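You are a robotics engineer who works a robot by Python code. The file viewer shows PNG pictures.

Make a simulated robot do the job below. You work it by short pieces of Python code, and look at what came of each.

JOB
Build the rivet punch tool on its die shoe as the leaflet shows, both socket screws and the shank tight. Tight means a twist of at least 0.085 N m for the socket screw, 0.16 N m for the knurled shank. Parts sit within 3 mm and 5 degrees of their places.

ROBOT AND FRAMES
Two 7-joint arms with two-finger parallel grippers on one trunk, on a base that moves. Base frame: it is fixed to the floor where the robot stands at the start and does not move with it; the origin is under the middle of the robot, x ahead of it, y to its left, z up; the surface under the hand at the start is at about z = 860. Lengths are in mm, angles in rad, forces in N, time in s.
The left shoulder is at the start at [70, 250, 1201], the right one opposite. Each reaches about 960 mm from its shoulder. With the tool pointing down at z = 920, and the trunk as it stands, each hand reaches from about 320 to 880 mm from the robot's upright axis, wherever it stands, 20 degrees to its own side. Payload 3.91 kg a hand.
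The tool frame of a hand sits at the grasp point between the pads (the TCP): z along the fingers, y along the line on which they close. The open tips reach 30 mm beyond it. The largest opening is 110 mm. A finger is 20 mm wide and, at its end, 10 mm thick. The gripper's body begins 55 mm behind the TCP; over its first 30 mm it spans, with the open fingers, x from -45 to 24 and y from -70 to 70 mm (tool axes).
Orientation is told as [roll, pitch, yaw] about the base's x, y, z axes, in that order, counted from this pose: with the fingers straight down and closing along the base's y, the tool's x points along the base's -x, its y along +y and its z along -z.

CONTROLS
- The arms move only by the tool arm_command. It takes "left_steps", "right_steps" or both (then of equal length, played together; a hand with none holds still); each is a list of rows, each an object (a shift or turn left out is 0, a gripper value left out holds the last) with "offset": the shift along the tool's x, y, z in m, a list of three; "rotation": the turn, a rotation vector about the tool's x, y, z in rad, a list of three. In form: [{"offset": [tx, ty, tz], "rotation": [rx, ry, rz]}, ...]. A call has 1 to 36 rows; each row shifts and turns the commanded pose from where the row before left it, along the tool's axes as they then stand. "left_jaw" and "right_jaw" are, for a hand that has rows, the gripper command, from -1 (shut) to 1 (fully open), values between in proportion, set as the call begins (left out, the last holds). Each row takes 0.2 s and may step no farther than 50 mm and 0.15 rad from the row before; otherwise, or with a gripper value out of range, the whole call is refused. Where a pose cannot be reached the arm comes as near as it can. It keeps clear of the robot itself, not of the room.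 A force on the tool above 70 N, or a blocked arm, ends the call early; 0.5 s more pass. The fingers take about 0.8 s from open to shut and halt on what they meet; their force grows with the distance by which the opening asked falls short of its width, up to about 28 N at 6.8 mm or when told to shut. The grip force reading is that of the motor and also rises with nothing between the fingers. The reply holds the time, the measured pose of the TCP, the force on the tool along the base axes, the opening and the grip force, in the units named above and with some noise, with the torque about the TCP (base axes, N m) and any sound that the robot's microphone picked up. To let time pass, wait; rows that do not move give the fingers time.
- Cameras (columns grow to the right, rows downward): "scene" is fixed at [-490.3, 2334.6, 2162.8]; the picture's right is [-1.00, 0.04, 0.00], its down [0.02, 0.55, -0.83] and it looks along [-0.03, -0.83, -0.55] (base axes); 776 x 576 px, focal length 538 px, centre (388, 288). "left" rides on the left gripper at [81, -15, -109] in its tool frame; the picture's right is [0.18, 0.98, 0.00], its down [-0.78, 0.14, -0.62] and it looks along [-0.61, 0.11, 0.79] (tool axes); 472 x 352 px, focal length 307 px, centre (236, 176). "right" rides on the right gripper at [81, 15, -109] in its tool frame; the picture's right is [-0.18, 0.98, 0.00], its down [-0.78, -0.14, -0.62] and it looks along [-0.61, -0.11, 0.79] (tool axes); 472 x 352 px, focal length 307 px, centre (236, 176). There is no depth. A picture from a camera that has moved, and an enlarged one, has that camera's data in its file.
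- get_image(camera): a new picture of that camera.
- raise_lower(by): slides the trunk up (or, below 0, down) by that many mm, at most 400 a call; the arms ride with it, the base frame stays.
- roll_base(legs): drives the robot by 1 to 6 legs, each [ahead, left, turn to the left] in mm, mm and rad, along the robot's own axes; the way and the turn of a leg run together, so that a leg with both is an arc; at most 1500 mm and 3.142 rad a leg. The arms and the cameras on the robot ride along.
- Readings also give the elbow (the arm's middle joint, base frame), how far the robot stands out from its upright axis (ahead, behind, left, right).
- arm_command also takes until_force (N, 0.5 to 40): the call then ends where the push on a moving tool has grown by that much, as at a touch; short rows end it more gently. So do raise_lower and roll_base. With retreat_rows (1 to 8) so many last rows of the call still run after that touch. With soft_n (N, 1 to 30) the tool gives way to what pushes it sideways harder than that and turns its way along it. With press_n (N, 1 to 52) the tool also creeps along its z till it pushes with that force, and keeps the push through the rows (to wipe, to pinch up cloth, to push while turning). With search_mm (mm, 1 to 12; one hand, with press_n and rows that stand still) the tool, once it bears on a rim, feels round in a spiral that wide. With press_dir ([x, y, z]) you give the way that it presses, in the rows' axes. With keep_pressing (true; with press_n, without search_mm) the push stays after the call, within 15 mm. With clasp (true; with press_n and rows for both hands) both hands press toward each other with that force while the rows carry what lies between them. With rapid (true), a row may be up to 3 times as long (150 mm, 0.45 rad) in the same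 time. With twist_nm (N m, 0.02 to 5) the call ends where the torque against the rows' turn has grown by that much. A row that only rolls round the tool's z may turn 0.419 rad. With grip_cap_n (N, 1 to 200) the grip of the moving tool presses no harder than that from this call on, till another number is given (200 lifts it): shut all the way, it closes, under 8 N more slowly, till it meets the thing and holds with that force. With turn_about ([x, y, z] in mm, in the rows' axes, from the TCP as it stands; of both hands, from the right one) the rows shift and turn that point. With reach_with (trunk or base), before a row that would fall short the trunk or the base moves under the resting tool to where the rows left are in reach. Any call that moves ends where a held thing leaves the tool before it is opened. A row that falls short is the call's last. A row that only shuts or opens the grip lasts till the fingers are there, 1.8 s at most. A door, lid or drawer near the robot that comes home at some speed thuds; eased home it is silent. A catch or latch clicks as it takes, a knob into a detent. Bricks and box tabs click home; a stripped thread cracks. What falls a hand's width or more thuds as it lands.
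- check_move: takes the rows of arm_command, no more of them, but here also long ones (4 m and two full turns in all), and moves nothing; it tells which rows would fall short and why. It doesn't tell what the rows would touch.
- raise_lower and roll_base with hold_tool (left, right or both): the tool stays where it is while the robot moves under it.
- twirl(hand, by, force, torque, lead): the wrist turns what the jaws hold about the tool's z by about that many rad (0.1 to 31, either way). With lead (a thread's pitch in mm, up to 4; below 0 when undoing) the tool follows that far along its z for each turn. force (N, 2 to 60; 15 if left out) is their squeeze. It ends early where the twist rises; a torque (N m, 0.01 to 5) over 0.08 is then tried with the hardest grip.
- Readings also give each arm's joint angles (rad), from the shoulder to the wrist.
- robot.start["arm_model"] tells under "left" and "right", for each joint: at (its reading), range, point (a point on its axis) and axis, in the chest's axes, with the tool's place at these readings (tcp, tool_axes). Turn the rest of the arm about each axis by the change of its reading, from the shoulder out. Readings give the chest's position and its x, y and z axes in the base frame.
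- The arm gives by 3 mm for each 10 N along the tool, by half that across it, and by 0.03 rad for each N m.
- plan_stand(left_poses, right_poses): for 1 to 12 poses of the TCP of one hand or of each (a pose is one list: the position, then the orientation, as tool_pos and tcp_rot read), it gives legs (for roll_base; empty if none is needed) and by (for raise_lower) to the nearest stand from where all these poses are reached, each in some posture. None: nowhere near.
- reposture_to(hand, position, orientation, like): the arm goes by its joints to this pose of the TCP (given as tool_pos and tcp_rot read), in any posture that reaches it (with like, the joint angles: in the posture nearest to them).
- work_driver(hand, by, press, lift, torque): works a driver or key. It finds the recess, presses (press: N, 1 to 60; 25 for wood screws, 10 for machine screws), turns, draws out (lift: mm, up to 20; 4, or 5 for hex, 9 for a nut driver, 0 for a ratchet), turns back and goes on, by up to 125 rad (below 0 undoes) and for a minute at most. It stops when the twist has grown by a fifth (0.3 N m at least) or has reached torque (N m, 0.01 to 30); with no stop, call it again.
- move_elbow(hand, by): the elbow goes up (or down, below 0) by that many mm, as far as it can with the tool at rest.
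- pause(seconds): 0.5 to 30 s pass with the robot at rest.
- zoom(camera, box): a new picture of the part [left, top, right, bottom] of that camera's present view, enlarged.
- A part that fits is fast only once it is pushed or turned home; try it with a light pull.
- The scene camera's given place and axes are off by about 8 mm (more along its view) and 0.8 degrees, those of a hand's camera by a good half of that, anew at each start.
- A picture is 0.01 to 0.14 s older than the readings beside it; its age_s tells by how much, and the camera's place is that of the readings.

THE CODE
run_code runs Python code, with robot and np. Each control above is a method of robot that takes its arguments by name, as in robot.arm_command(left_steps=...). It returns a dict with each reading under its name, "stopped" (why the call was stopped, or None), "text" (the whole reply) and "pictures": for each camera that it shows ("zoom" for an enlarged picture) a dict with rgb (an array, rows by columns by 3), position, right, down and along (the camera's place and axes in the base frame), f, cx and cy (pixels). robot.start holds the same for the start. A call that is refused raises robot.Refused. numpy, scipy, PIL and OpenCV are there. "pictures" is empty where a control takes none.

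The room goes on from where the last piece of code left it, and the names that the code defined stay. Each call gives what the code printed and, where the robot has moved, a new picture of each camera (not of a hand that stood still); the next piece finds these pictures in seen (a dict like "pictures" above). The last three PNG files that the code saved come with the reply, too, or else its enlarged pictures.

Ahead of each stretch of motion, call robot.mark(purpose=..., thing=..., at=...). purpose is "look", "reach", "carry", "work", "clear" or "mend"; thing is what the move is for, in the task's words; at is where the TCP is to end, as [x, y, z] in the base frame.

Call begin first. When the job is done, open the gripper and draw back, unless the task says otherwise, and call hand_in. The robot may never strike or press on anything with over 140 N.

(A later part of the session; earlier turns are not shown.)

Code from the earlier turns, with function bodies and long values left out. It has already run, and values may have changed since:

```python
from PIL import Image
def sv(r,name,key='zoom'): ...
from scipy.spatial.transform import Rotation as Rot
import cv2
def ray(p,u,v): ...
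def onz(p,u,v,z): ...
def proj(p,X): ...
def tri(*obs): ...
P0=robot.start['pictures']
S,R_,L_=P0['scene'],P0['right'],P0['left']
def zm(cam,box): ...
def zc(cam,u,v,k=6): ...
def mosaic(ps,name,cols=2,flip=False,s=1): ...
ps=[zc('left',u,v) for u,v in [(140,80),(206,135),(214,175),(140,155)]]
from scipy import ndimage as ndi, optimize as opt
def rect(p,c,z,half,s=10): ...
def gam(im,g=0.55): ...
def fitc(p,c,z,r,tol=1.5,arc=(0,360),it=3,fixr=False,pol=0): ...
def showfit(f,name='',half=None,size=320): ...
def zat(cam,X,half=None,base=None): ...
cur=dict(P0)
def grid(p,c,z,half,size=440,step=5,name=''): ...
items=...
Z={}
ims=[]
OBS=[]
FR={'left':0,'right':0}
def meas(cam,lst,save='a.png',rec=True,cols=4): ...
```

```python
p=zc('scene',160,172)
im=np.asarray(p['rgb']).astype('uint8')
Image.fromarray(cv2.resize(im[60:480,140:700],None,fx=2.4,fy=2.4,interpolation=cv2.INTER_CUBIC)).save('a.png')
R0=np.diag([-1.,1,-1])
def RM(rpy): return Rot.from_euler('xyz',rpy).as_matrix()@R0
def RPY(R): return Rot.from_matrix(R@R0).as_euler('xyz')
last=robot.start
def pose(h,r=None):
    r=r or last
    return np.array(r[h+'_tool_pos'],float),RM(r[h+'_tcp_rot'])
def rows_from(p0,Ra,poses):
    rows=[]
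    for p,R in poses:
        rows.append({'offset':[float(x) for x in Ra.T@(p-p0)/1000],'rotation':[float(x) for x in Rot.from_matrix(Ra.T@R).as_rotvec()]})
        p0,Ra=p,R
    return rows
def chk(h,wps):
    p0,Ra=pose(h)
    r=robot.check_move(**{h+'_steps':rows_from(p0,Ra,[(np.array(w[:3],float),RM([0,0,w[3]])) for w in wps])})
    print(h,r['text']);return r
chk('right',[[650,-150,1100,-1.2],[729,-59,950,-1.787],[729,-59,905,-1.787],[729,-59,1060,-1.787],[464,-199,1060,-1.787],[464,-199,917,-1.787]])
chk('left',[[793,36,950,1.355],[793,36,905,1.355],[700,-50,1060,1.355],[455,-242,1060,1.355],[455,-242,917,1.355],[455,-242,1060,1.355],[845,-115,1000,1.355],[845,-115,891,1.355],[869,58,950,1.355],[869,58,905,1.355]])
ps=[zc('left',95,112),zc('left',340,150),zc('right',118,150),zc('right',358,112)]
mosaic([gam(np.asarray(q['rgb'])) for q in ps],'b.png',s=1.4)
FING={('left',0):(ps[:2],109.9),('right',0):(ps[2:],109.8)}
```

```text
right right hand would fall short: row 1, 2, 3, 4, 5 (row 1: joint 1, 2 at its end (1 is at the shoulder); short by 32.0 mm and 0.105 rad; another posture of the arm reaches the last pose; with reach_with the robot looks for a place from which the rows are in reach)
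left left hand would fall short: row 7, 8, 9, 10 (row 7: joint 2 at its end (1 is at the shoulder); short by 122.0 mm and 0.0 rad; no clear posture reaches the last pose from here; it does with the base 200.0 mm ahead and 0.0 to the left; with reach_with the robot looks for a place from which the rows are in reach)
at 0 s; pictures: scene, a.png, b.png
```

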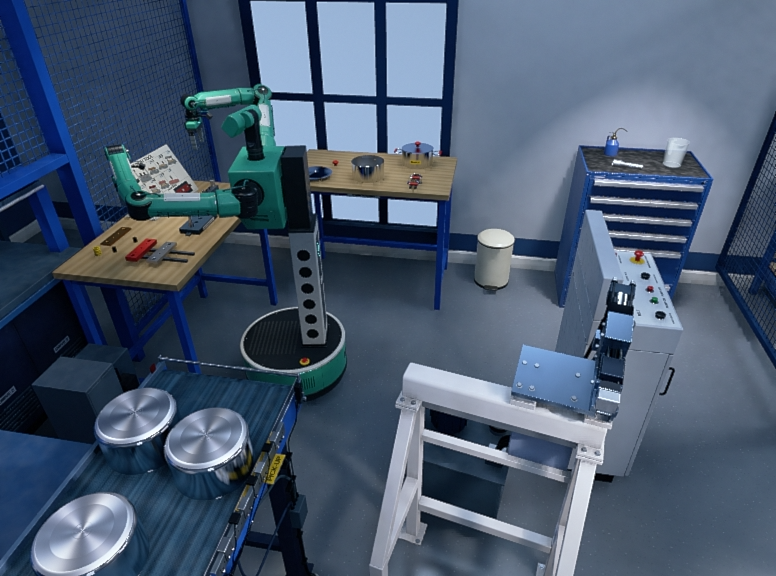

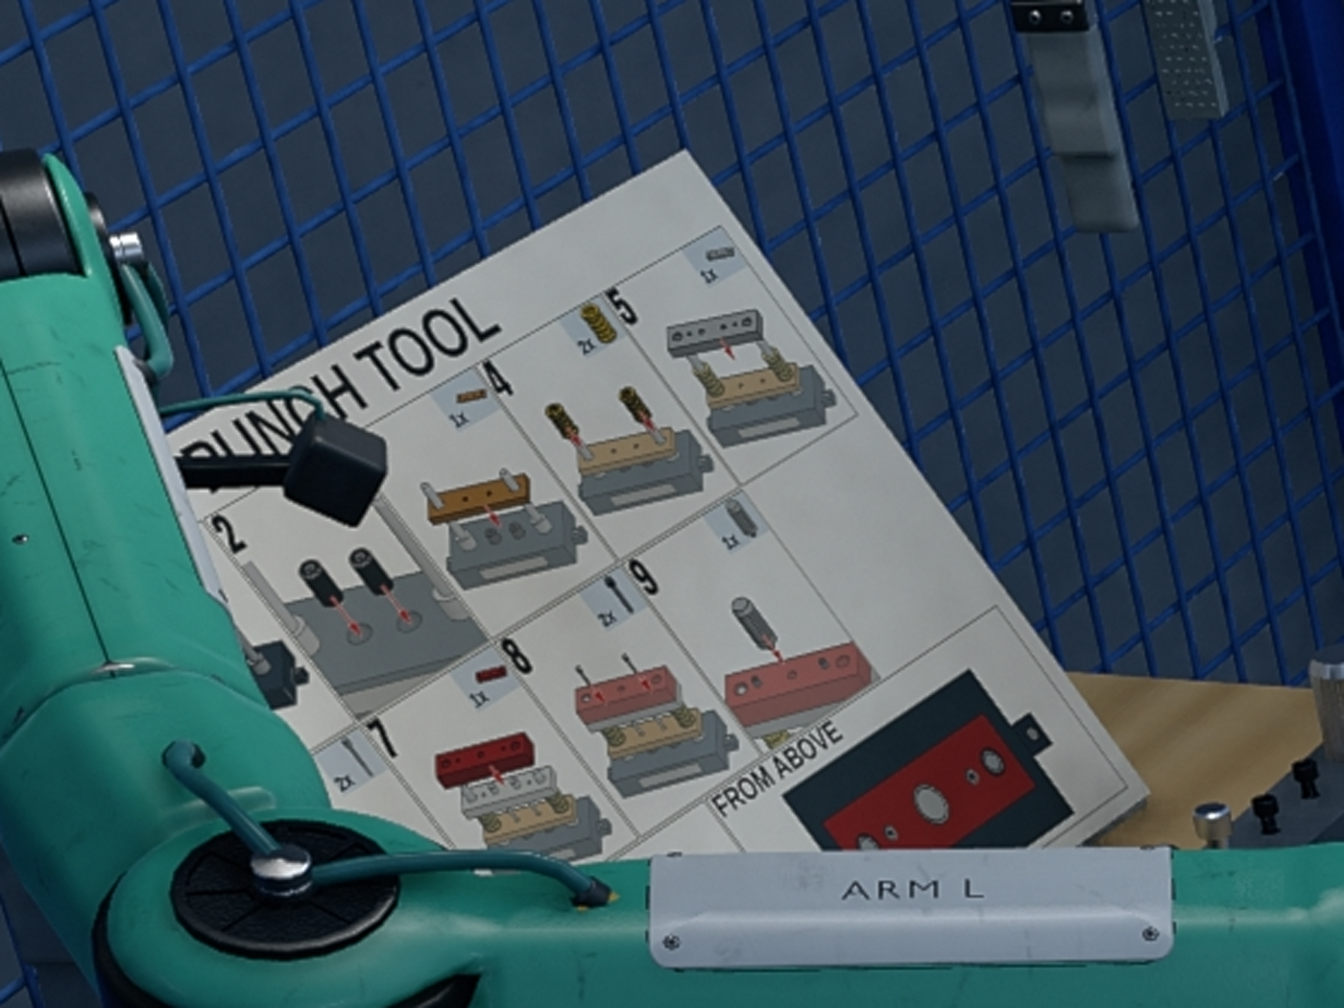

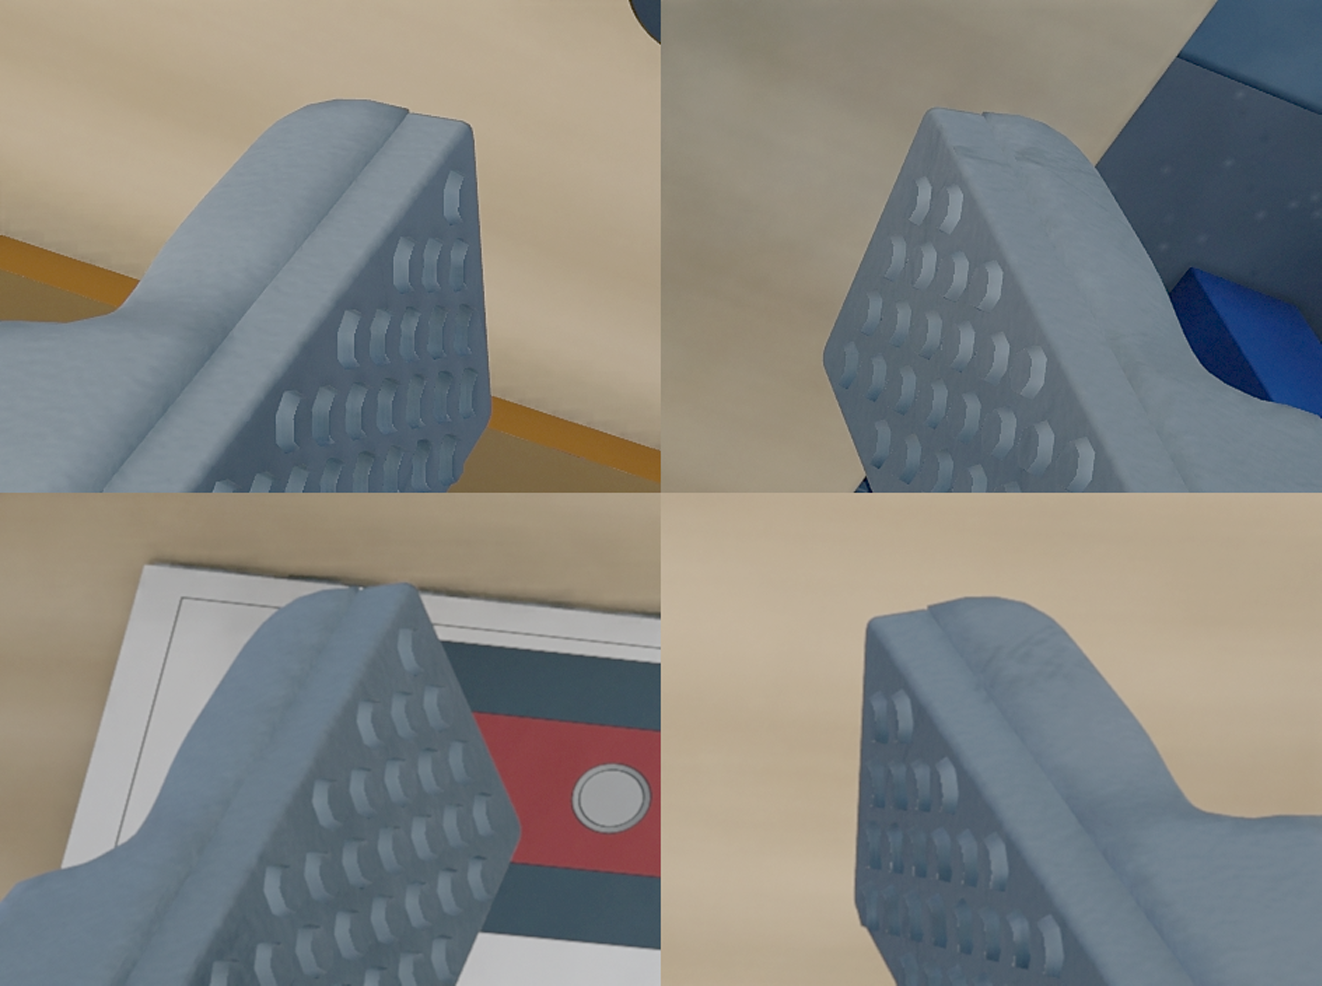

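```python
# correct the scene camera with points known from the hand cameras
ps_=zm('scene',[80,205,210,280])
kn=[((326,258),[728.7,-59.4,885]),((202,316),[793.5,35.8,885]),((97,319),[866,58.5,896]),((413,278),[635.3,-3.7,892]),((316,364),[664.8,135.2,892]),((694,166),[464.2,-199.4,887]),((718,144),[454.7,-242.4,887])]
def corr(p,x):
    q=dict(p);Rr=Rot.from_rotvec(x[:3]).as_matrix()
    for k in('right','down','along'): q[k]=Rr@p[k]
    return q
s=opt.least_squares(lambda x:np.r_[np.concatenate([proj(corr(ps_,x),X)-uv for uv,X in kn]),x/0.014*2],np.zeros(3));SC=s.x;print(s.x,s.fun)
pc=corr(ps_,SC);Sc=corr(S,SC)
for n,u,v,z in [('grayA',533,297,882),('grayB',440,384,882),('strA',263,207,868),('strB',164,285,868),('nearleft',578,544,860),('bar1',685,347,868),('bar2',645,388,868)]: print(n,onz(pc,u,v,z))
pl=corr(p,SC)
b=onz(pl,140+1148/2.4,60+797/2.4,862);print('leaf br',b)
e=np.array([708-584.4,-278.4+682.3,0]);e/=np.linalg.norm(e)
o,d=ray(pl,140+687/2.4,60+150/2.4);t=((b-o)@e)/(d@e);print('leaf tr',o+t*d,'tl',o+t*d+e*423)
for n,u,v,z in [('leg nr',273,303,0),('leg fr',205,297,0),('bench2 corner',450,197,860),('bench2 leg',437,308,0),('base c',293,335,190)]: print(n,onz(Sc,u,v,z))
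sv(robot.zoom(camera='scene',box=[60,80,420,400]),'a.png')
AM=robot.start['arm_model']
def fk(h,q):
    m=AM[h];R=np.eye(3);t=np.zeros(3);pts=[]
    for i in range(7):
        P=np.array(m['point'][i]);pts.append(R@P+t)
        Ri=Rot.from_rotvec(np.array(m['axis'][i])*(q[i]-m['at'][i])).as_matrix()
        t=t+R@(P-Ri@P);R=R@Ri
    return R@np.array(m['tcp'])+t,R@np.array(m['tool_axes']).T,pts
def ik(h,pos,yaw,base,cz,q0,w=0.02):
    Rb=Rot.from_euler('z',base[2]).as_matrix()
    pt=Rb.T@(np.array(pos)-[base[0],base[1],cz]);Rt=Rb.T@RM([0,0,yaw])
    rg=np.array(AM[h]['range']);q0=np.clip(q0,rg[:,0]+.02,rg[:,1]-.02)
    def f(q):
        p_,R,_=fk(h,q);return np.r_[(p_-pt)/100,Rot.from_matrix(R.T@Rt).as_rotvec()*2,w*(q-q0)*[1,1,1,.1,1,1,.1]]
    s=opt.least_squares(f,q0,bounds=(rg[:,0]+.01,rg[:,1]-.01))
    return s.x,np.linalg.norm(s.fun[:3])*100,Rb@fk(h,s.x)[2][3]+[base[0],base[1],cz]
YL,YR=1.355,-1.787
LP=[[794,36,905,YL],[455,-242,920,YL],[455,-242,1060,YL],[848,-116,891,YL],[866,58,905,YL],[474,-152,960,YL],[570,83,900,YL],[650,66,905,YL]]
RP=[[729,-59,905,YR],[464,-199,920,YR],[588,-362,905,YR],[444,-289,1060,YR],[513,-470,940,YR],[477,-627,950,YR],[460,-220,1080,YR]]
print(robot.plan_stand(left_poses=[[*w[:3],0,0,w[3]] for w in LP],right_poses=[[*w[:3],0,0,w[3]] for w in RP])['text'])
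for base in [(100,-130,-0.12)]:
    q=np.array(last['left_joint angles'])
    for w in LP:
        q,e_,el=ik('left',w[:3],w[3],base,1200,q);print('L',w,q,round(e_,1),el.round())
    q=np.array([1.676,0.6,-1.325,1.388,-1.524,1.862,0])
    for w in RP:
        q,e_,el=ik('right',w[:3],w[3],base,1200,q);print('R',w,q,round(e_,1),el.round())
```

```text
[ 0.009 -0.015  0.014] [ 1.285 -2.565  2.114 -1.744  0.82  -0.248  1.854 -0.17   0.614  1.435 -3.702  2.056 -3.746  1.346  1.333 -2.177  2.042]
grayA [535.397  15.91  882.   ]
grayB [565.684 152.014 882.   ]
strA [ 833.601 -182.805  868.   ]
strB [864.094 -46.267 868.   ]
nearleft [404.258 351.327 860.   ]
bar1 [397.619  79.672 868.   ]
bar2 [411.963 142.618 868.   ]
leaf br [ 582.969 -682.303  862.   ]
leaf tr [ 722.068 -724.87  1124.994] tl [ 845.847 -320.385 1124.994]
leg nr [ 258.215 -704.203    0.   ]
leg fr [ 750.202 -799.39     0.   ]
bench2 corner [-897.94  -491.961  860.   ]
bench2 leg [-865.103 -594.061    0.   ]
base c [  27.648 -111.754  190.   ]
legs: [[150.0, 0.0, 0.0], [0.0, 0.0, -0.262]]
by: 0.0
L [794, 36, 905, 1.355] [ 1.328  0.665 -1.464  1.41  -1.75   1.5   -0.925] 0.0 [ 539.  303. 1125.]
L [455, -242, 920, 1.355] [ 1.324  0.151 -1.613  2.008 -1.822  1.603  0.192] 0.0 [ 584.  105. 1103.]
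L [455, -242, 1060, 1.355] [ 1.514  0.126 -1.389  2.028 -1.541  1.753  0.234] 0.0 [ 595.   94. 1183.]
L [848, -116, 891, 1.355] [ 1.361  0.247 -1.502  0.961 -1.746  1.472 -0.951] 0.0 [ 587.  144. 1121.]
L [866, 58, 905, 1.355] [ 1.364  0.555 -1.473  1.081 -1.72   1.481 -1.143] 0.0 [ 560.  263. 1131.]
L [474, -152, 960, 1.355] [ 1.403  0.398 -1.569  2.197 -1.73   1.611  0.129] 0.0 [ 580.  203. 1138.]
L [570, 83, 900, 1.355] [ 1.307  1.065 -1.601  2.182 -1.824  1.436 -0.53 ] 0.0 [ 439.  425. 1145.]
L [650, 66, 905, 1.355] [ 1.338  0.937 -1.567  1.94  -1.764  1.453 -0.652] 0.0 [ 477.  390. 1142.]
R [729, -59, 905, -1.787] [ 1.365 -0.107 -1.549  1.057 -1.767  1.509 -0.307] 0.0 [ 528. -369. 1122.]
R [464, -199, 920, -1.787] [ 1.363  0.41  -1.652  2.193 -1.819  1.548  0.318] 0.0 [ 482. -569. 1123.]
R [588, -362, 905, -1.787] [ 1.357  0.756 -1.598  1.952 -1.777  1.468 -0.267] 0.0 [ 400. -679. 1137.]
R [444, -289, 1060, -1.787] [ 1.603  0.68  -1.438  2.373 -1.44   1.657  0.227] 0.0 [ 428. -658. 1216.]
R [513, -470, 940, -1.787] [ 1.402  1.121 -1.59   2.177 -1.726  1.473 -0.411] 0.0 [ 281. -756. 1169.]
R [477, -627, 950, -1.787] [ 1.409  1.473 -1.577  2.086 -1.665  1.435 -0.855] 0.0 [ 146. -785. 1192.]
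R [460, -220, 1080, -1.787] [ 1.686  0.468 -1.468  2.246 -1.39   1.624  0.314] 0.0 [ 476. -590. 1247.]
at 0 s; pictures: scene, a.png
```

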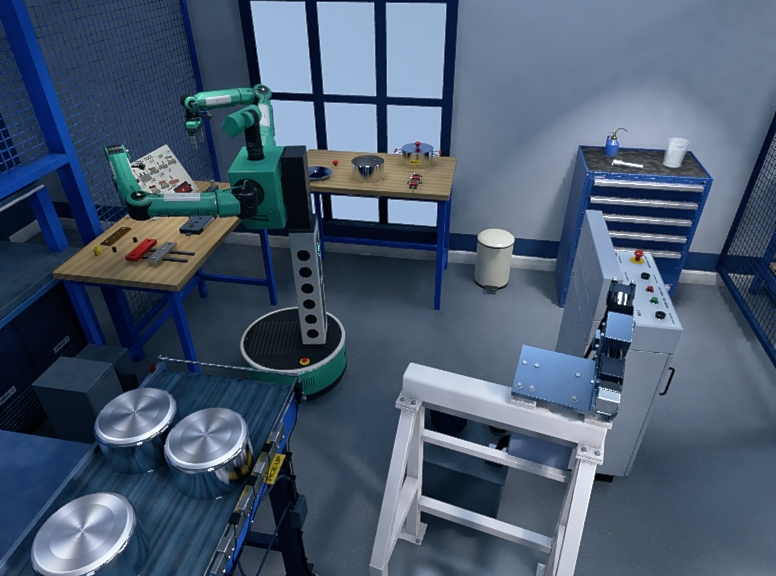

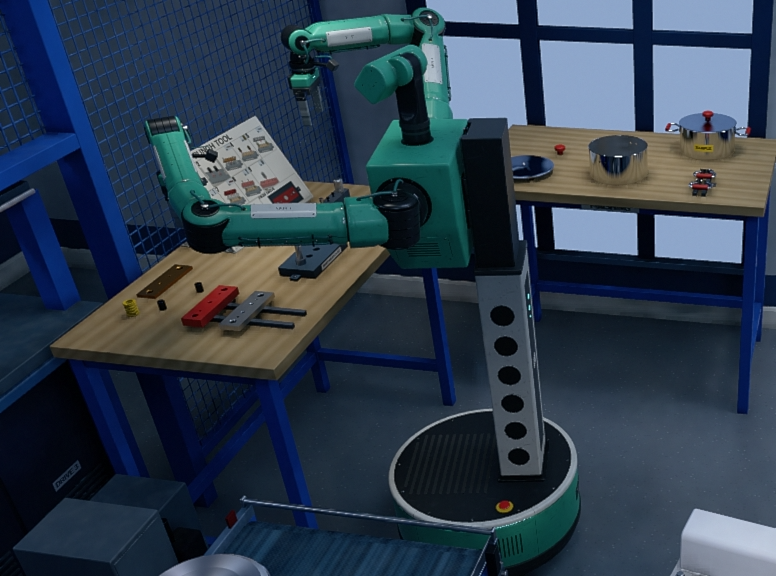

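```python
import scipy.sparse as sp
def nomM(h):
    s=-1 if h=='left' else 1
    a=np.radians(10.24)*s;t=np.radians(37.93)
    rad=np.array([np.cos(a),np.sin(a),0]);al=-rad*np.sin(t)+[0,0,np.cos(t)]
    ri=np.array([-np.sin(a),np.cos(a),0]);dn=np.cross(al,ri)
    return np.array([81.,14.63*s,-109.]),np.stack([ri,dn,al],1)
NM={h:nomM(h) for h in('left','right')}
def camR(p):
    U,_,V=np.linalg.svd(np.stack([p['right'],p['down'],p['along']],1));return U@V
def toolof(p,h):
    p=p.get('raw',p)
    R=camR(p)@NM[h][1].T;return np.array(p['position'])-R@NM[h][0],R
CAL={'left':np.zeros(6),'right':np.zeros(6)}
def mount(h,c=None):
    c=CAL[h] if c is None else c
    return NM[h][0]+c[3:],Rot.from_rotvec(c[:3]).as_matrix()@NM[h][1]
def cal(p,h,tool=False):
    p=p.get('raw',p)
    t,R=toolof(p,h);mp,mR=mount(h)
    if tool: t,R=np.zeros(3),R0
    C=R@mR;q=dict(p);q.update(position=t+R@mp,right=C[:,0],down=C[:,1],along=C[:,2],raw=p);return q
def nrm(p,u,v): return np.array([(u-p['cx'])/p['f'],(v-p['cy'])/p['f']])
FC=[]  # hand, width, side, xsign, normalised coords
for h,k,sx,u,v in [('left',0,1,472,122),('left',0,-1,492,415),('left',1,1,930-661,107),('left',1,-1,821-661,358),('right',0,1,413,585-493),('right',0,-1,522,829-493),('right',1,1,867-661,620-493),('right',1,-1,855-661,905-493)]:
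    ps,w=FING[(h,0)];FC.append((h,w,2*k-1,sx,nrm(ps[k],u/1.4,v/1.4)))
for h,w,sy,sx,n in FC:
    mp,mR=mount(h);d=mR@[*n,1];print(h,sy,sx,mp+d*(30-mp[2])/d[2])
for h in('left','right'):
    t,R=toolof(P0[h],h);print(h,t,RPY(R),last[h+'_tool_pos'],last[h+'_tcp_rot'])
LOG=[]
def rep(r,hs=('left','right')):
    global last
    last={**last,**r};LOG.append(r)
    print('t',r.get('clock'),'stopped:',r['stopped'])
    for h in hs:
        if h+'_tool_pos' in r:
            print(' ',h,r[h+'_tool_pos'],r[h+'_tcp_rot'],'F',r[h+'_force'],'M',r[h+'_moment'],'w',r[h+'_width'],'g',r[h+'_grasp_force'],'el',r.get(h+'_elbow'))
    for l in r['text'].split('\n'):
        if not l.startswith(('clock','left_','right_','trunk','robot x','stands','chest')): print('  >',l)
    return r
robot.mark(purpose='reach',thing='die buttons and the other parts on the bench',at=[749,-150,1161])
hd=-0.13
# arc: chord is turned by half the heading change
leg=Rot.from_euler('z',-hd/2).as_matrix()@[103,-120,0]
r=rep(robot.roll_base(legs=[[float(leg[0]),float(leg[1]),hd]]))
print(r['text']);print(r['pictures'].keys())
```

```text
left -1 1 [ 10.866 -62.312  30.   ]
left -1 -1 [ -8.468 -62.375  30.   ]
left 1 1 [10.823 48.95  30.   ]
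left 1 -1 [-8.498 48.851 30.   ]
right -1 1 [ 12.876 -54.392  30.   ]
right -1 -1 [ -5.676 -54.486  30.   ]
right 1 1 [12.    54.341 30.   ]
right 1 -1 [-6.784 54.235 30.   ]
left [ 642.114   52.605 1161.946] [ 0.001  0.001 -0.   ] [642.0, 54.0, 1161.0] [0.002, 0.0, 0.0]
right [ 429.991 -387.607 1259.352] [ 0.001 -0.001 -0.   ] [430.7, -387.0, 1257.9] [0.003, 0.003, 0.0]
t 2.1 stopped: None
  left [749.5, -142.6, 1161.7] [0.001, 0.002, -0.127] F [0.1, 1.2, -0.1] M [-0.04, -0.04, 0.0] w 109.9 g 0.1 el [598.5, 181.1, 1247.3]
  right [481.2, -556.0, 1258.2] [0.004, 0.002, -0.128] F [-0.2, 0.8, 0.3] M [0.01, 0.0, 0.05] w 109.8 g 0.1 el [142.5, -708.2, 1420.1]
clock: 2.1
left_tool_pos: [749.5, -142.6, 1161.7]
left_tcp_rot: [0.001, 0.002, -0.127]
left_force: [0.1, 1.2, -0.1]
left_moment: [-0.04, -0.04, 0.0]
left_width: 109.9
left_grasp_force: 0.1
left_joint angles: [1.676, 0.325, -1.325, 1.386, -1.524, 1.864, -2.061]
left_elbow: [598.5, 181.1, 1247.3]
right_tool_pos: [481.2, -556.0, 1258.2]
right_tcp_rot: [0.004, 0.002, -0.128]
right_force: [-0.2, 0.8, 0.3]
right_moment: [0.01, 0.0, 0.05]
right_width: 109.8
right_grasp_force: 0.1
right_joint angles: [-0.112, 2.135, 0.483, 1.988, -0.923, 1.621, -2.534]
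right_elbow: [142.5, -708.2, 1420.1]
trunk travel left (down, up): [-636.0, 304.0]
robot x, y, heading: [106.0, -118.5, -0.125]
stands out: [694.0, 290.0, 438.0, 672.0]
chest position: [109.3, -119.4, 1199.5]
chest axes: [[0.9919, -0.1272, -0.0033], [0.1272, 0.9919, 0.0008], [0.0031, -0.0012, 1.0]]
dict_keys([])
at 2 s; pictures: scene, right, left
```

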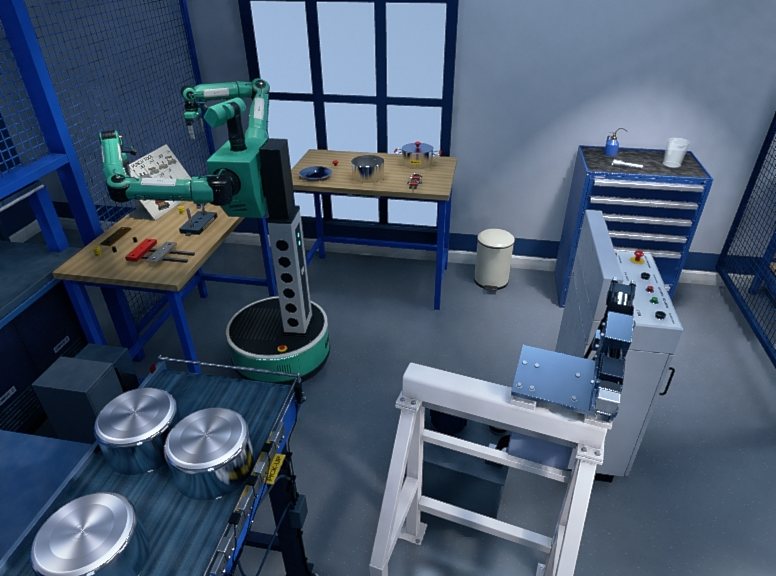

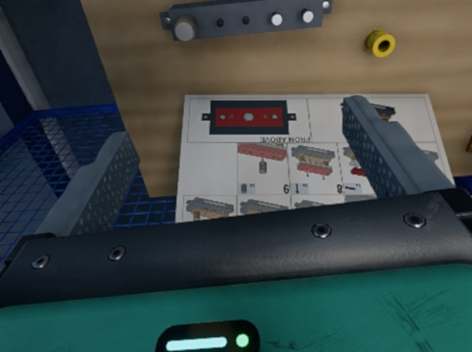

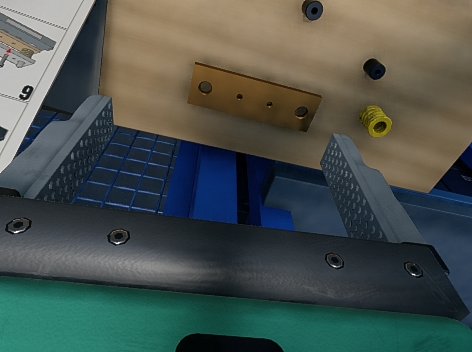

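```python
FRM={}
def newframe(h,p=None):
    p=p or robot.get_image(camera=h)['pictures'][h]
    FR[h]+=1;FRM[(h,FR[h])]=p;cur[h]=cal(p,h)
    t,R=toolof(p,h);print('frame',h,FR[h],t,RPY(R).round(4).tolist(),'| read-cam',np.array(last[h+'_tool_pos'])-t,(np.array(last[h+'_tcp_rot'])-RPY(R)).round(4).tolist())
FRM[('left',0)]=P0['left'];FRM[('right',0)]=P0['right']
def zat(cam,X,half=None,tool=False):
    b=cal(cur[cam],cam,tool)
    u,v=proj(b,X);k=6
    if half:
        d=(np.array(X)-b['position'])@b['along']
        k=min(6,max(1,352/(2*half*b['f']/d*1.15)))
    return cal(zc(cam,u,v,k),cam,tool)
def rays_of(f):
    if 'nr' not in f:
        p=f['p'];uv=proj(p,f['pts']);f['nr']=np.c_[(uv[:,0]-p['cx'])/p['f'],(uv[:,1]-p['cy'])/p['f'],np.ones(len(uv))]
    return f['nr']
def circ(o,D,z):
    q=D[:,:2]*((z-o[2])/D[:,2])[:,None];m=q.mean(0);q=q-m
    A=np.c_[2*q,np.ones(len(q))];s=np.linalg.solve(A.T@A,A.T@(q**2).sum(1))
    return s[:2]+m+o[:2],np.sqrt(s[2]+s[:2]@s[:2])
PT={};CON=[];PAD=np.array([9.6,0.,30.]);FO={}
def BA(show=None,sp_=0.25,sr_=0.0007):
    names=sorted({o[0] for o in OBS});frs=sorted({(o[1],o[2]) for o in OBS})
    for o in OBS:
        if o[0] not in PT: PT[o[0]]=np.r_[o[3]['c'],o[3]['r']]
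    H=['left','right'];ni={n:15+6*len(frs)+4*i for i,n in enumerate(names)};fi={f:15+6*i for i,f in enumerate(frs)}
    x0=np.r_[CAL['left'],CAL['right'],PAD,np.concatenate([FO.get(f,np.zeros(6)) for f in frs]),np.concatenate([PT[n] for n in names])]
    TP={f:toolof(FRM[f],f[0]) for f in frs}
    blocks=[]
    def add(idx,fn): blocks.append((np.array(idx),fn))
    for k in(0,6): add(range(k,k+6),lambda v:v/[.006,.006,.006,4,4,4])
    add([12,13,14],lambda v:(v-[9.7,0.2,30])/[.5,.4,.4])
    for h,w,sy,sx,n in FC:
        def fn(v,h=h,w=w,sy=sy,sx=sx,n=n):
            mp,mR=mount(h,v[:6]);q=mR.T@(np.array([sx*v[6],sy*(w/2+v[7]),v[8]])-mp);return (q[:2]-n*q[2])/0.25
        k=6*H.index(h);add([*range(k,k+6),12,13,14],fn)
    for f in frs: add(range(fi[f],fi[f]+6),lambda v:v/[sr_,sr_,sr_,sp_,sp_,sp_])
    for n in names: add([ni[n]+2],lambda v,z=PT[n][2]:(v-z)/30)
    for kind,a,b,val,sg in CON:
        if a in ni and b in ni:
            idx=[*range(ni[a],ni[a]+4),*range(ni[b],ni[b]+4)]
            if kind=='xy': add(idx,lambda v,sg=sg:(v[:2]-v[4:6])/sg)
            if kind=='z': add(idx,lambda v,sg=sg,val=val:(v[2:3]-v[6:7]-val)/sg)
            if kind=='r': add(idx,lambda v,sg=sg:(v[3:4]-v[7:8])/sg)
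            if kind=='d': add(idx,lambda v,sg=sg,val=val:np.array([np.linalg.norm(v[:2]-v[4:6])-val])/sg)
    if all(n in ni for n in('colR','colL','holeR','holeL')):
        add([ni[n]+j for n in('colR','colL','holeR','holeL') for j in(0,1)],lambda v:(v[:2]+v[2:4]-v[4:6]-v[6:])/0.1)
    nb=len(blocks)
    for n,h,fr,f in OBS:
        def fn(v,h=h,T=TP[(h,fr)],N=rays_of(f),n=n):
            mp,mR=mount(h,v[:6])
            if n.startswith('@'): R,t=R0,np.zeros(3)
            else: R=Rot.from_rotvec(v[6:9]).as_matrix()@T[1];t=T[0]+v[9:12]
            o=t+R@mp;c,r=circ(o,N@(R@mR).T,v[14]);d=np.linalg.norm(v[12:15]-o)
            return np.r_[c-v[12:14],r-v[15]]/(0.04+d*0.00015)
        k=6*H.index(h);add([*range(k,k+6),*range(fi[(h,fr)],fi[(h,fr)]+6),*range(ni[n],ni[n]+4)],fn)
    x=x0.copy()
    for it in range(6):
        A=np.zeros((len(x),len(x)));g=np.zeros(len(x));tot=0
        for bi,(idx,fn) in enumerate(blocks):
            v=x[idx];r=fn(v);J=np.stack([(fn(v+1e-5*e)-r)/1e-5 for e in np.eye(len(v))],1)
            w=1/(1+(r@r)/9) if (bi>=nb and it>1) else 1
            A[np.ix_(idx,idx)]+=w*J.T@J;g[idx]+=w*J.T@r;tot+=w*r@r
        x-=np.linalg.solve(A,g)
    sd=np.sqrt(np.diag(np.linalg.inv(A)))
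    CAL['left'],CAL['right']=x[:6],x[6:12];PAD[:]=x[12:15]
    print('cost %.1f'%tot,'pad',PAD)
    for k,h in enumerate(H):
        print(h,'rot mrad',(CAL[h][:3]*1e3).round(1),'t',CAL[h][3:].round(2),'sd',(sd[6*k:6*k+3]*1e3).round(1),sd[6*k+3:6*k+6].round(2));cur[h]=cal(cur[h],h)
    for f in frs: FO[f]=x[fi[f]:fi[f]+6]
    for n in names:
        PT[n]=x[ni[n]:ni[n]+4].copy()
        if show is None or n in show: print(' %-7s'%n,PT[n][:3].round(2),'d %.2f'%(2*PT[n][3]),'sd',sd[ni[n]:ni[n]+3].round(2),sum(o[0]==n for o in OBS))
    for (idx,fn),o in zip(blocks[nb:],OBS):
        r=fn(x[idx])
        if np.abs(r).max()>2.5: print('  res',o[:3],r.round(1))
CON+=[('xy','colR','topR',0,.05),('xy','colL','topL',0,.05),('z','colR','colL',0,.05),('z','holeR','holeL',0,.05),('z','redA','redB',0,.1),('z','redA','redC',0,.1),('z','btn1','btn2',0,.1),('z','sprL','sprR',0,.2),('z','pun1','pun2',0,.1),
 ('d','colR','colL',140,.3),('d','redA','redB',140,.3),('d','strA','strB',140,.3),('z','strA','strB',0,.05),('r','topR','topL',0,.03),('z','scr1','scr2',0,.1)]
OBS[:]=[o for o in OBS if o[0]!='sprL']
newframe('left',seen['left']);newframe('right',seen['right'])
BA()
def E(n,**k): return (n,PT[n][:3].copy(),2*PT[n][3],k)
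m=meas('left',[E('btn1',tol=3),E('btn2',tol=3),E('strB',tol=2,fixr=True),('strA',onz(cur['left'],205,87,867),16.8,{'tol':1.5}),('sprL',onz(cur['left'],380.5,127,896),32,{'tol':2})],'a.png')
m=meas('right',[E('sprR',tol=3),E('pun1',tol=3),E('pun2',tol=3),('shank',onz(cur['right'],184,32,960),25,{'tol':3})],'b.png')
mosaic([zc('left',25,60,3),zc('left',25,130,4),zc('right',290,170,4),zc('right',235,205,4),zc('right',248,118,4),zc('right',235,20,6)],'c.png',cols=3,flip=True)
```

```text
frame left 1 [ 749.51  -145.196 1161.633] [0.0002, 0.0009, -0.1268] | read-cam [-0.01   2.596  0.067] [0.0008, 0.0011, -0.0002]
frame right 1 [ 480.77  -555.547 1258.111] [0.0011, 0.0021, -0.1274] | read-cam [ 0.43  -0.453  0.089] [0.0029, -0.0001, -0.0006]
cost 7.1 pad [ 9.526  0.238 30.019]
left rot mrad [-2.2  0.1 -1.6] t [-1.84  6.3   1.14] sd [5.  5.7 3.3] [0.96 1.01 1.12]
right rot mrad [ 1.7  3.4 -6.9] t [-2.38  0.03 -2.19] sd [3.6 2.9 2.8] [0.71 0.76 1.06]
 btn1    [730.04 -51.66 885.  ] d 19.98 sd [ 9.36  5.52 21.21] 1
 btn2    [794.65  43.26 885.  ] d 19.96 sd [12.92  1.58 21.21] 1
 colL    [ 473.69 -152.3   903.59] d 28.11 sd [1.03 1.12 2.14] 1
 colR    [ 444.7  -289.27  903.59] d 28.22 sd [0.95 1.   2.14] 1
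 holeL   [ 463.75 -199.27  887.79] d 22.34 sd [1.   1.07 2.28] 1
 holeR   [ 454.65 -242.31  887.79] d 22.33 sd [0.97 1.04 2.28] 1
 pun1    [ 506.7  -510.47  915.  ] d 14.67 sd [ 7.32  6.54 21.21] 1
 pun2    [ 515.29 -469.9   915.  ] d 14.63 sd [ 7.72  4.69 21.21] 1
 redA    [636.15   4.16 894.19] d 19.07 sd [1.5  1.2  1.41] 1
 redB    [665.11 141.13 894.19] d 19.04 sd [1.55 1.25 1.41] 1
 redC    [650.65  72.73 894.19] d 12.68 sd [1.51 1.16 1.41] 1
 sprR    [ 591.74 -360.87  892.  ] d 32.24 sd [15.13  1.7  30.  ] 1
 strB    [863.23 -39.77 868.  ] d 16.79 sd [22.55  6.58 30.  ] 1
 topL    [ 473.69 -152.3   985.88] d 11.74 sd [1.03 1.13 1.64] 1
 topR    [ 444.7  -289.27  979.72] d 11.74 sd [0.95 0.99 1.61] 1
btn1     [730.421 -51.519 885.   ] d 19.77 n 68 rms 0.023
btn2     [794.465  42.552 885.   ] d 19.76 n 72 rms 0.042
strB     [862.146 -38.835 868.   ] d 16.62 n 53 rms 0.049
strA     [ 834.085 -175.469  867.   ] d 19.14 n 72 rms 0.041
sprL     [865.275  65.85  896.   ] d 31.76 n 55 rms 0.043
sprR     [ 588.628 -359.61   892.   ] d 32.14 n 71 rms 0.052
pun1     [ 509.756 -511.271  915.   ] d 11.95 n 22 rms 0.071
pun2     [ 513.735 -469.74   915.   ] d 21.29 n 20 rms 0.057
shank    [ 472.319 -619.556  960.   ] d 21.36 n 72 rms 0.016
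at 2 s; pictures: a.png, b.png, c.png
```

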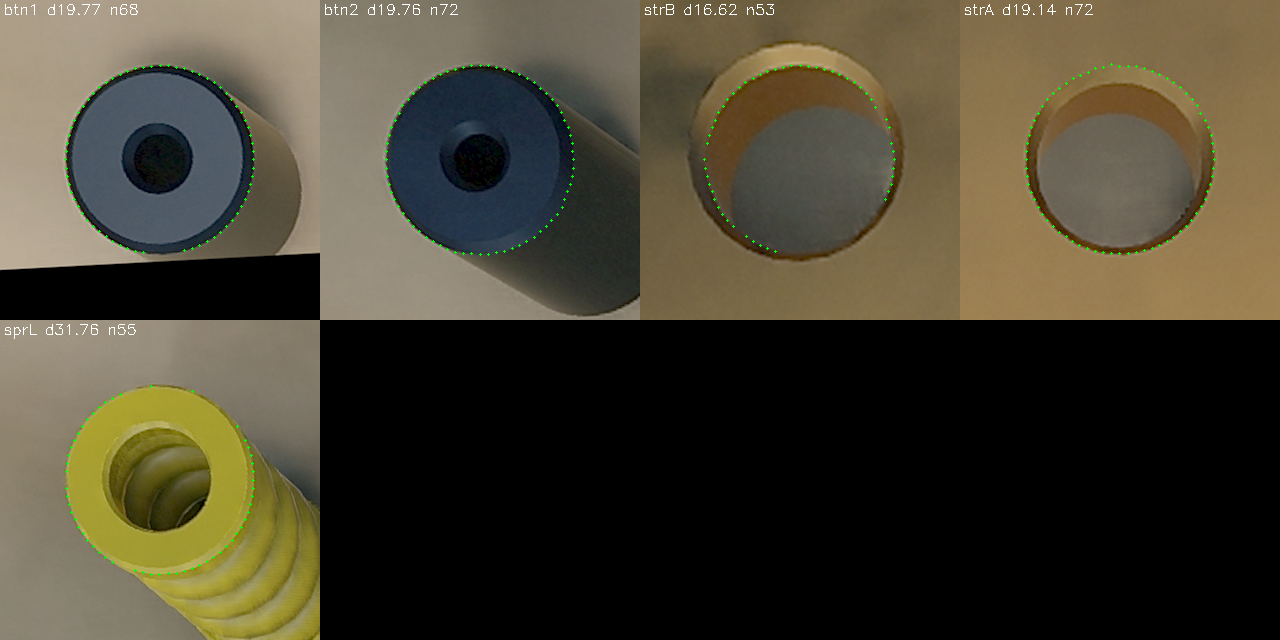

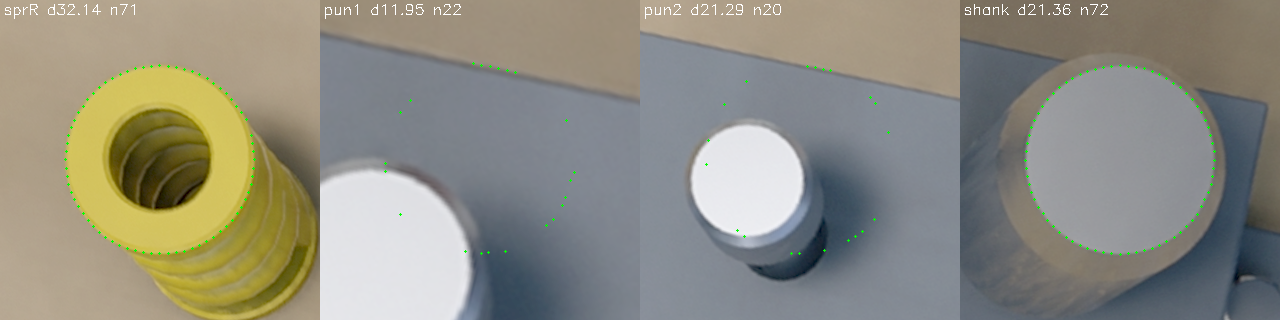

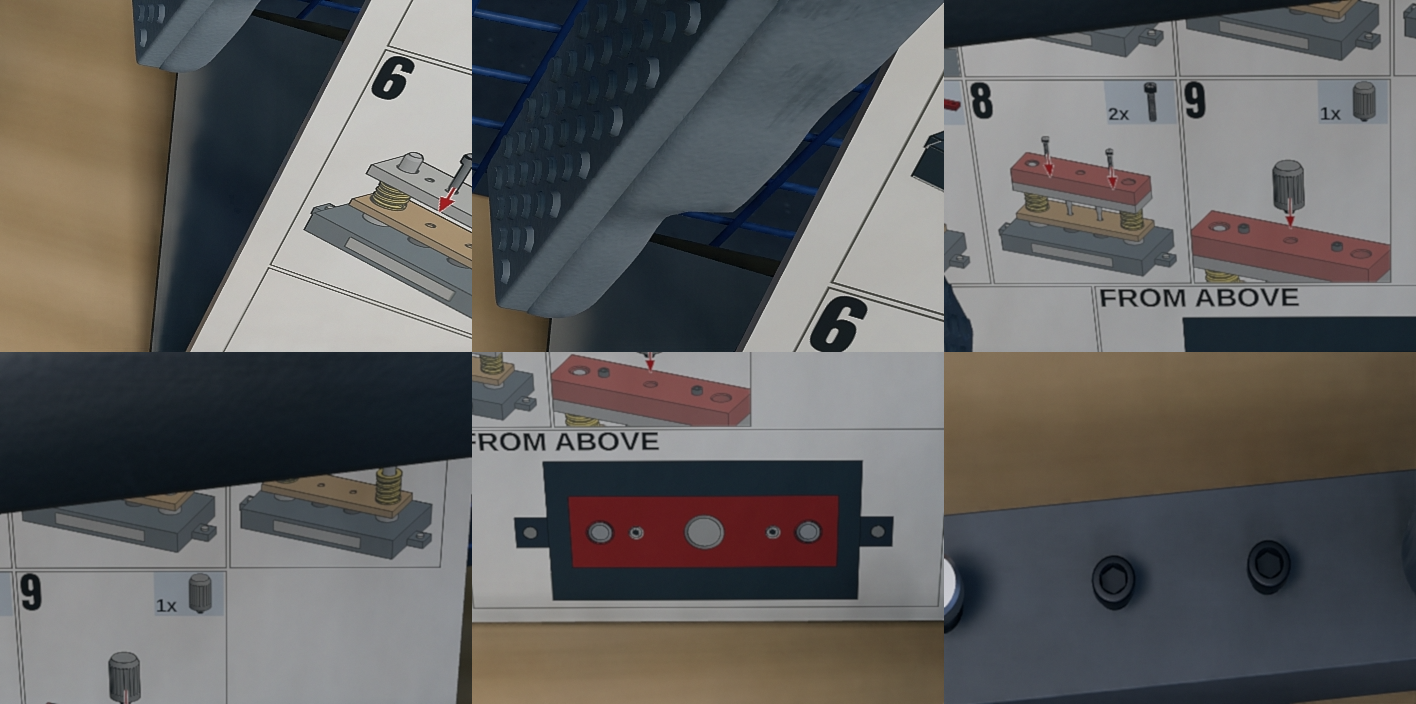

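```python
for i in range(4):
    r=robot.get_image(camera='left');p=r['pictures']['left'];t,R=toolof(p,'left');print(t,RPY(R).round(4).tolist(),p['age_s'],[k for k in r.keys()][:6])
print(r['text'])
for i in range(3):
    r=robot.check_move(left_steps=[{'offset':[0,0,0]}]);print(r['text'],list(r.keys()))
print([(o[:3],o[3]['p'].get('raw',o[3]['p'])['position']) for o in OBS if o[2]==1],FRM[('left',1)]['position'],FRM[('right',1)]['position'])
sv(robot.zoom(camera='scene',box=[110,135,240,232]),'a.png')
```

```text
[ 749.51  -145.196 1161.633] [0.0002, 0.0009, -0.1268] 0.033 ['stopped', 'text', 'taken', 'pictures']
[ 749.51  -145.196 1161.633] [0.0002, 0.0009, -0.1268] 0.033 ['stopped', 'text', 'taken', 'pictures']
[ 749.51  -145.196 1161.633] [0.0002, 0.0009, -0.1268] 0.033 ['stopped', 'text', 'taken', 'pictures']
[ 749.51  -145.196 1161.633] [0.0002, 0.0009, -0.1268] 0.033 ['stopped', 'text', 'taken', 'pictures']
taken
every row is in reach ['stopped', 'text', 'every row is in reach', 'pictures']
every row is in reach ['stopped', 'text', 'every row is in reach', 'pictures']
every row is in reach ['stopped', 'text', 'every row is in reach', 'pictures']
[(('btn1', 'left', 1), array([ 667.4, -149.5, 1270.7])), (('btn2', 'left', 1), array([ 667.4, -149.5, 1270.7])), (('strB', 'left', 1), array([ 667.4, -149.5, 1270.7])), (('strA', 'left', 1), array([ 667.4, -149.5, 1270.7])), (('sprL', 'left', 1), array([ 667.4, -149.5, 1270.7])), (('sprR', 'right', 1), array([ 402.5, -530.9, 1367.3])), (('pun1', 'right', 1), array([ 402.5, -530.9, 1367.3])), (('pun2', 'right', 1), array([ 402.5, -530.9, 1367.3])), (('shank', 'right', 1), array([ 402.5, -530.9, 1367.3]))] [ 667.4 -149.5 1270.7] [ 402.5 -530.9 1367.3]
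at 2 s; pictures: scene, a.png
```

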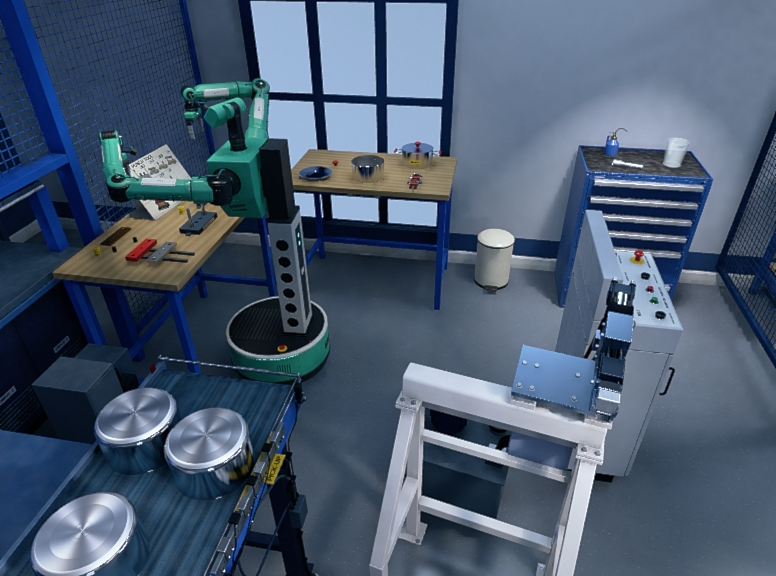

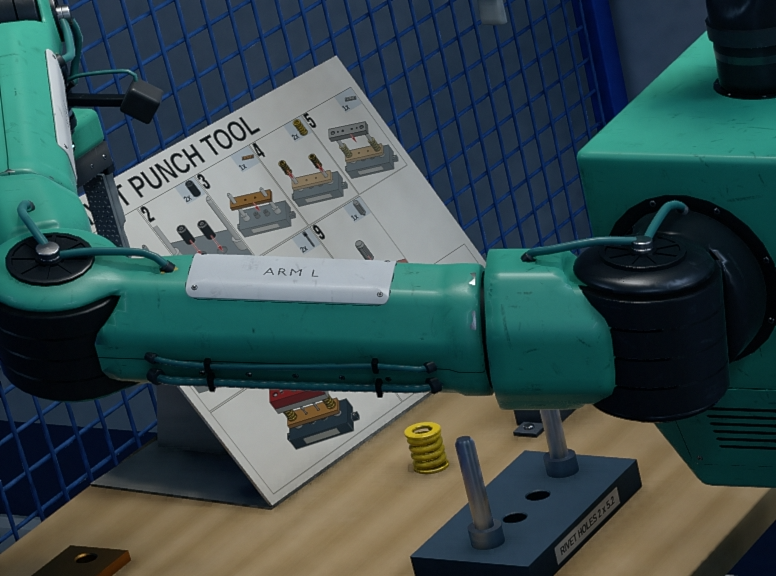

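```python
def refit(old,cam,fr,n,X,d,**kw):
    o=[o for o in OBS if o[:3]==(old,cam,fr)][0];p=cal(o[3]['p'],cam)
    f=fitc(p,X,X[2],d/2,**kw);print(n,fr,f['c'],2*f['r'],f['n'])
    OBS[:]=[q for q in OBS if q[:3]!=(n,cam,fr)];OBS.append((n,cam,fr,f));return showfit(f,n)
Rc0=cal(R_,'right');ims=[]
for n,a,b in [('pun1',(165.2,84.9),(276.7,19.5)),('pun2',(192.4,86),(308.3,16.6)),('scr1',(116.5,78.8),(220.2,22.6)),('scr2',(140,79.8),(246.3,20.6))]:
    X,e=tri((Rc0,*a),(cur['right'],*b));print(n,X,e);PT[n]=np.r_[X,5.5 if n[0]=='p' else 4.25]
    if n[0]=='p': ims.append(refit(n,'right',0,n,onz(Rc0,*a,X[2]),11,tol=0.7))
mosaic(ims,'b.png')
m=meas('right',[E('pun1',tol=1.5),E('pun2',tol=1.5),E('scr1',tol=1),E('scr2',tol=1)],'a.png')
m=meas('left',[('strB',[862.6,-38.6,867],19.14,{'tol':.7,'fixr':True})],'c.png')
refit('strB','left',0,'strB',[865,-40,867],19.3,tol=.9)
PT['strB'][3]=9.6
BA(sp_=0.6,sr_=0.0012)
```

```text
pun1 [ 499.7   -505.268  933.059] [1.5, 1.5]
pun1 0 [ 500.938 -505.359  933.059] 11.908491860647239 62
pun2 [ 507.84  -466.077  934.343] [1.31, 1.31]
pun2 0 [ 508.773 -466.011  934.343] 11.964334059815892 57
scr1 [ 483.309 -577.573  920.328] [0.89, 0.89]
scr2 [ 491.112 -543.727  919.812] [0.66, 0.66]
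pun1     [ 498.941 -505.372  933.059] d 12.12 n 72 rms 0.027
pun2     [ 506.855 -466.637  934.343] d 12.07 n 72 rms 0.023
scr1     [ 483.475 -578.38   920.328] d 9.38 n 58 rms 0.058
scr2     [ 490.771 -544.049  919.812] d 9.25 n 49 rms 0.050
strB     [863.254 -38.242 867.   ] d 19.11 n 69 rms 0.044
strB 0 [865.038 -40.289 867.   ] 19.178617428525417 57
cost 16.2 pad [ 9.52   0.253 30.014]
left rot mrad [-8.6  4.3 -5.2] t [-2.47  4.99  0.88] sd [2.7 4.3 2.3] [0.81 0.56 1.07]
right rot mrad [ 0.7  2.4 -6.1] t [-2.23 -0.05 -2.17] sd [3.2 2.8 2.5] [0.7  0.66 1.05]
 btn1    [729.61 -49.59 883.22] d 19.95 sd [1.34 0.81 1.44] 2
 btn2    [794.02  45.64 883.22] d 19.96 sd [1.49 0.91 1.45] 2
 colL    [ 473.34 -152.35  903.55] d 28.11 sd [1.18 1.15 2.15] 1
 colR    [ 444.27 -289.29  903.55] d 28.21 sd [1.05 1.05 2.15] 1
 holeL   [ 463.37 -199.31  887.76] d 22.33 sd [1.13 1.11 2.27] 1
 holeR   [ 454.24 -242.34  887.76] d 22.33 sd [1.08 1.08 2.27] 1
 pun1    [ 499.87 -504.87  934.26] d 11.99 sd [1.46 1.07 2.95] 2
 pun2    [ 508.15 -465.98  934.26] d 12.03 sd [1.49 1.04 2.95] 2
 redA    [635.23   5.91 894.19] d 19.02 sd [1.21 0.75 1.49] 1
 redB    [663.8  142.96 894.19] d 19.05 sd [1.29 0.77 1.49] 1
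 redC    [649.52  74.45 894.19] d 12.67 sd [1.24 0.73 1.49] 1
 scr1    [ 484.61 -577.85  920.07] d 9.39 sd [ 3.94  2.47 21.21] 1
 scr2    [ 491.88 -543.47  920.07] d 9.26 sd [ 4.26  1.26 21.21] 1
 shank   [ 473.26 -619.07  960.  ] d 21.38 sd [ 5.12  6.52 30.  ] 1
 sprL    [863.18  66.88 898.48] d 31.73 sd [2.3  2.16 3.34] 1
 sprR    [ 587.86 -361.11  898.48] d 31.78 sd [1.96 1.41 3.33] 2
 strA    [ 832.43 -173.61  868.86] d 19.03 sd [1.46 1.01 1.54] 1
 strB    [861.41 -36.72 868.86] d 19.01 sd [1.51 1.01 1.54] 2
 topL    [ 473.34 -152.34  985.75] d 11.74 sd [1.17 1.16 1.7 ] 1
 topR    [ 444.27 -289.3   979.55] d 11.74 sd [1.05 1.04 1.69] 1
at 2 s; pictures: b.png, a.png, c.png
```

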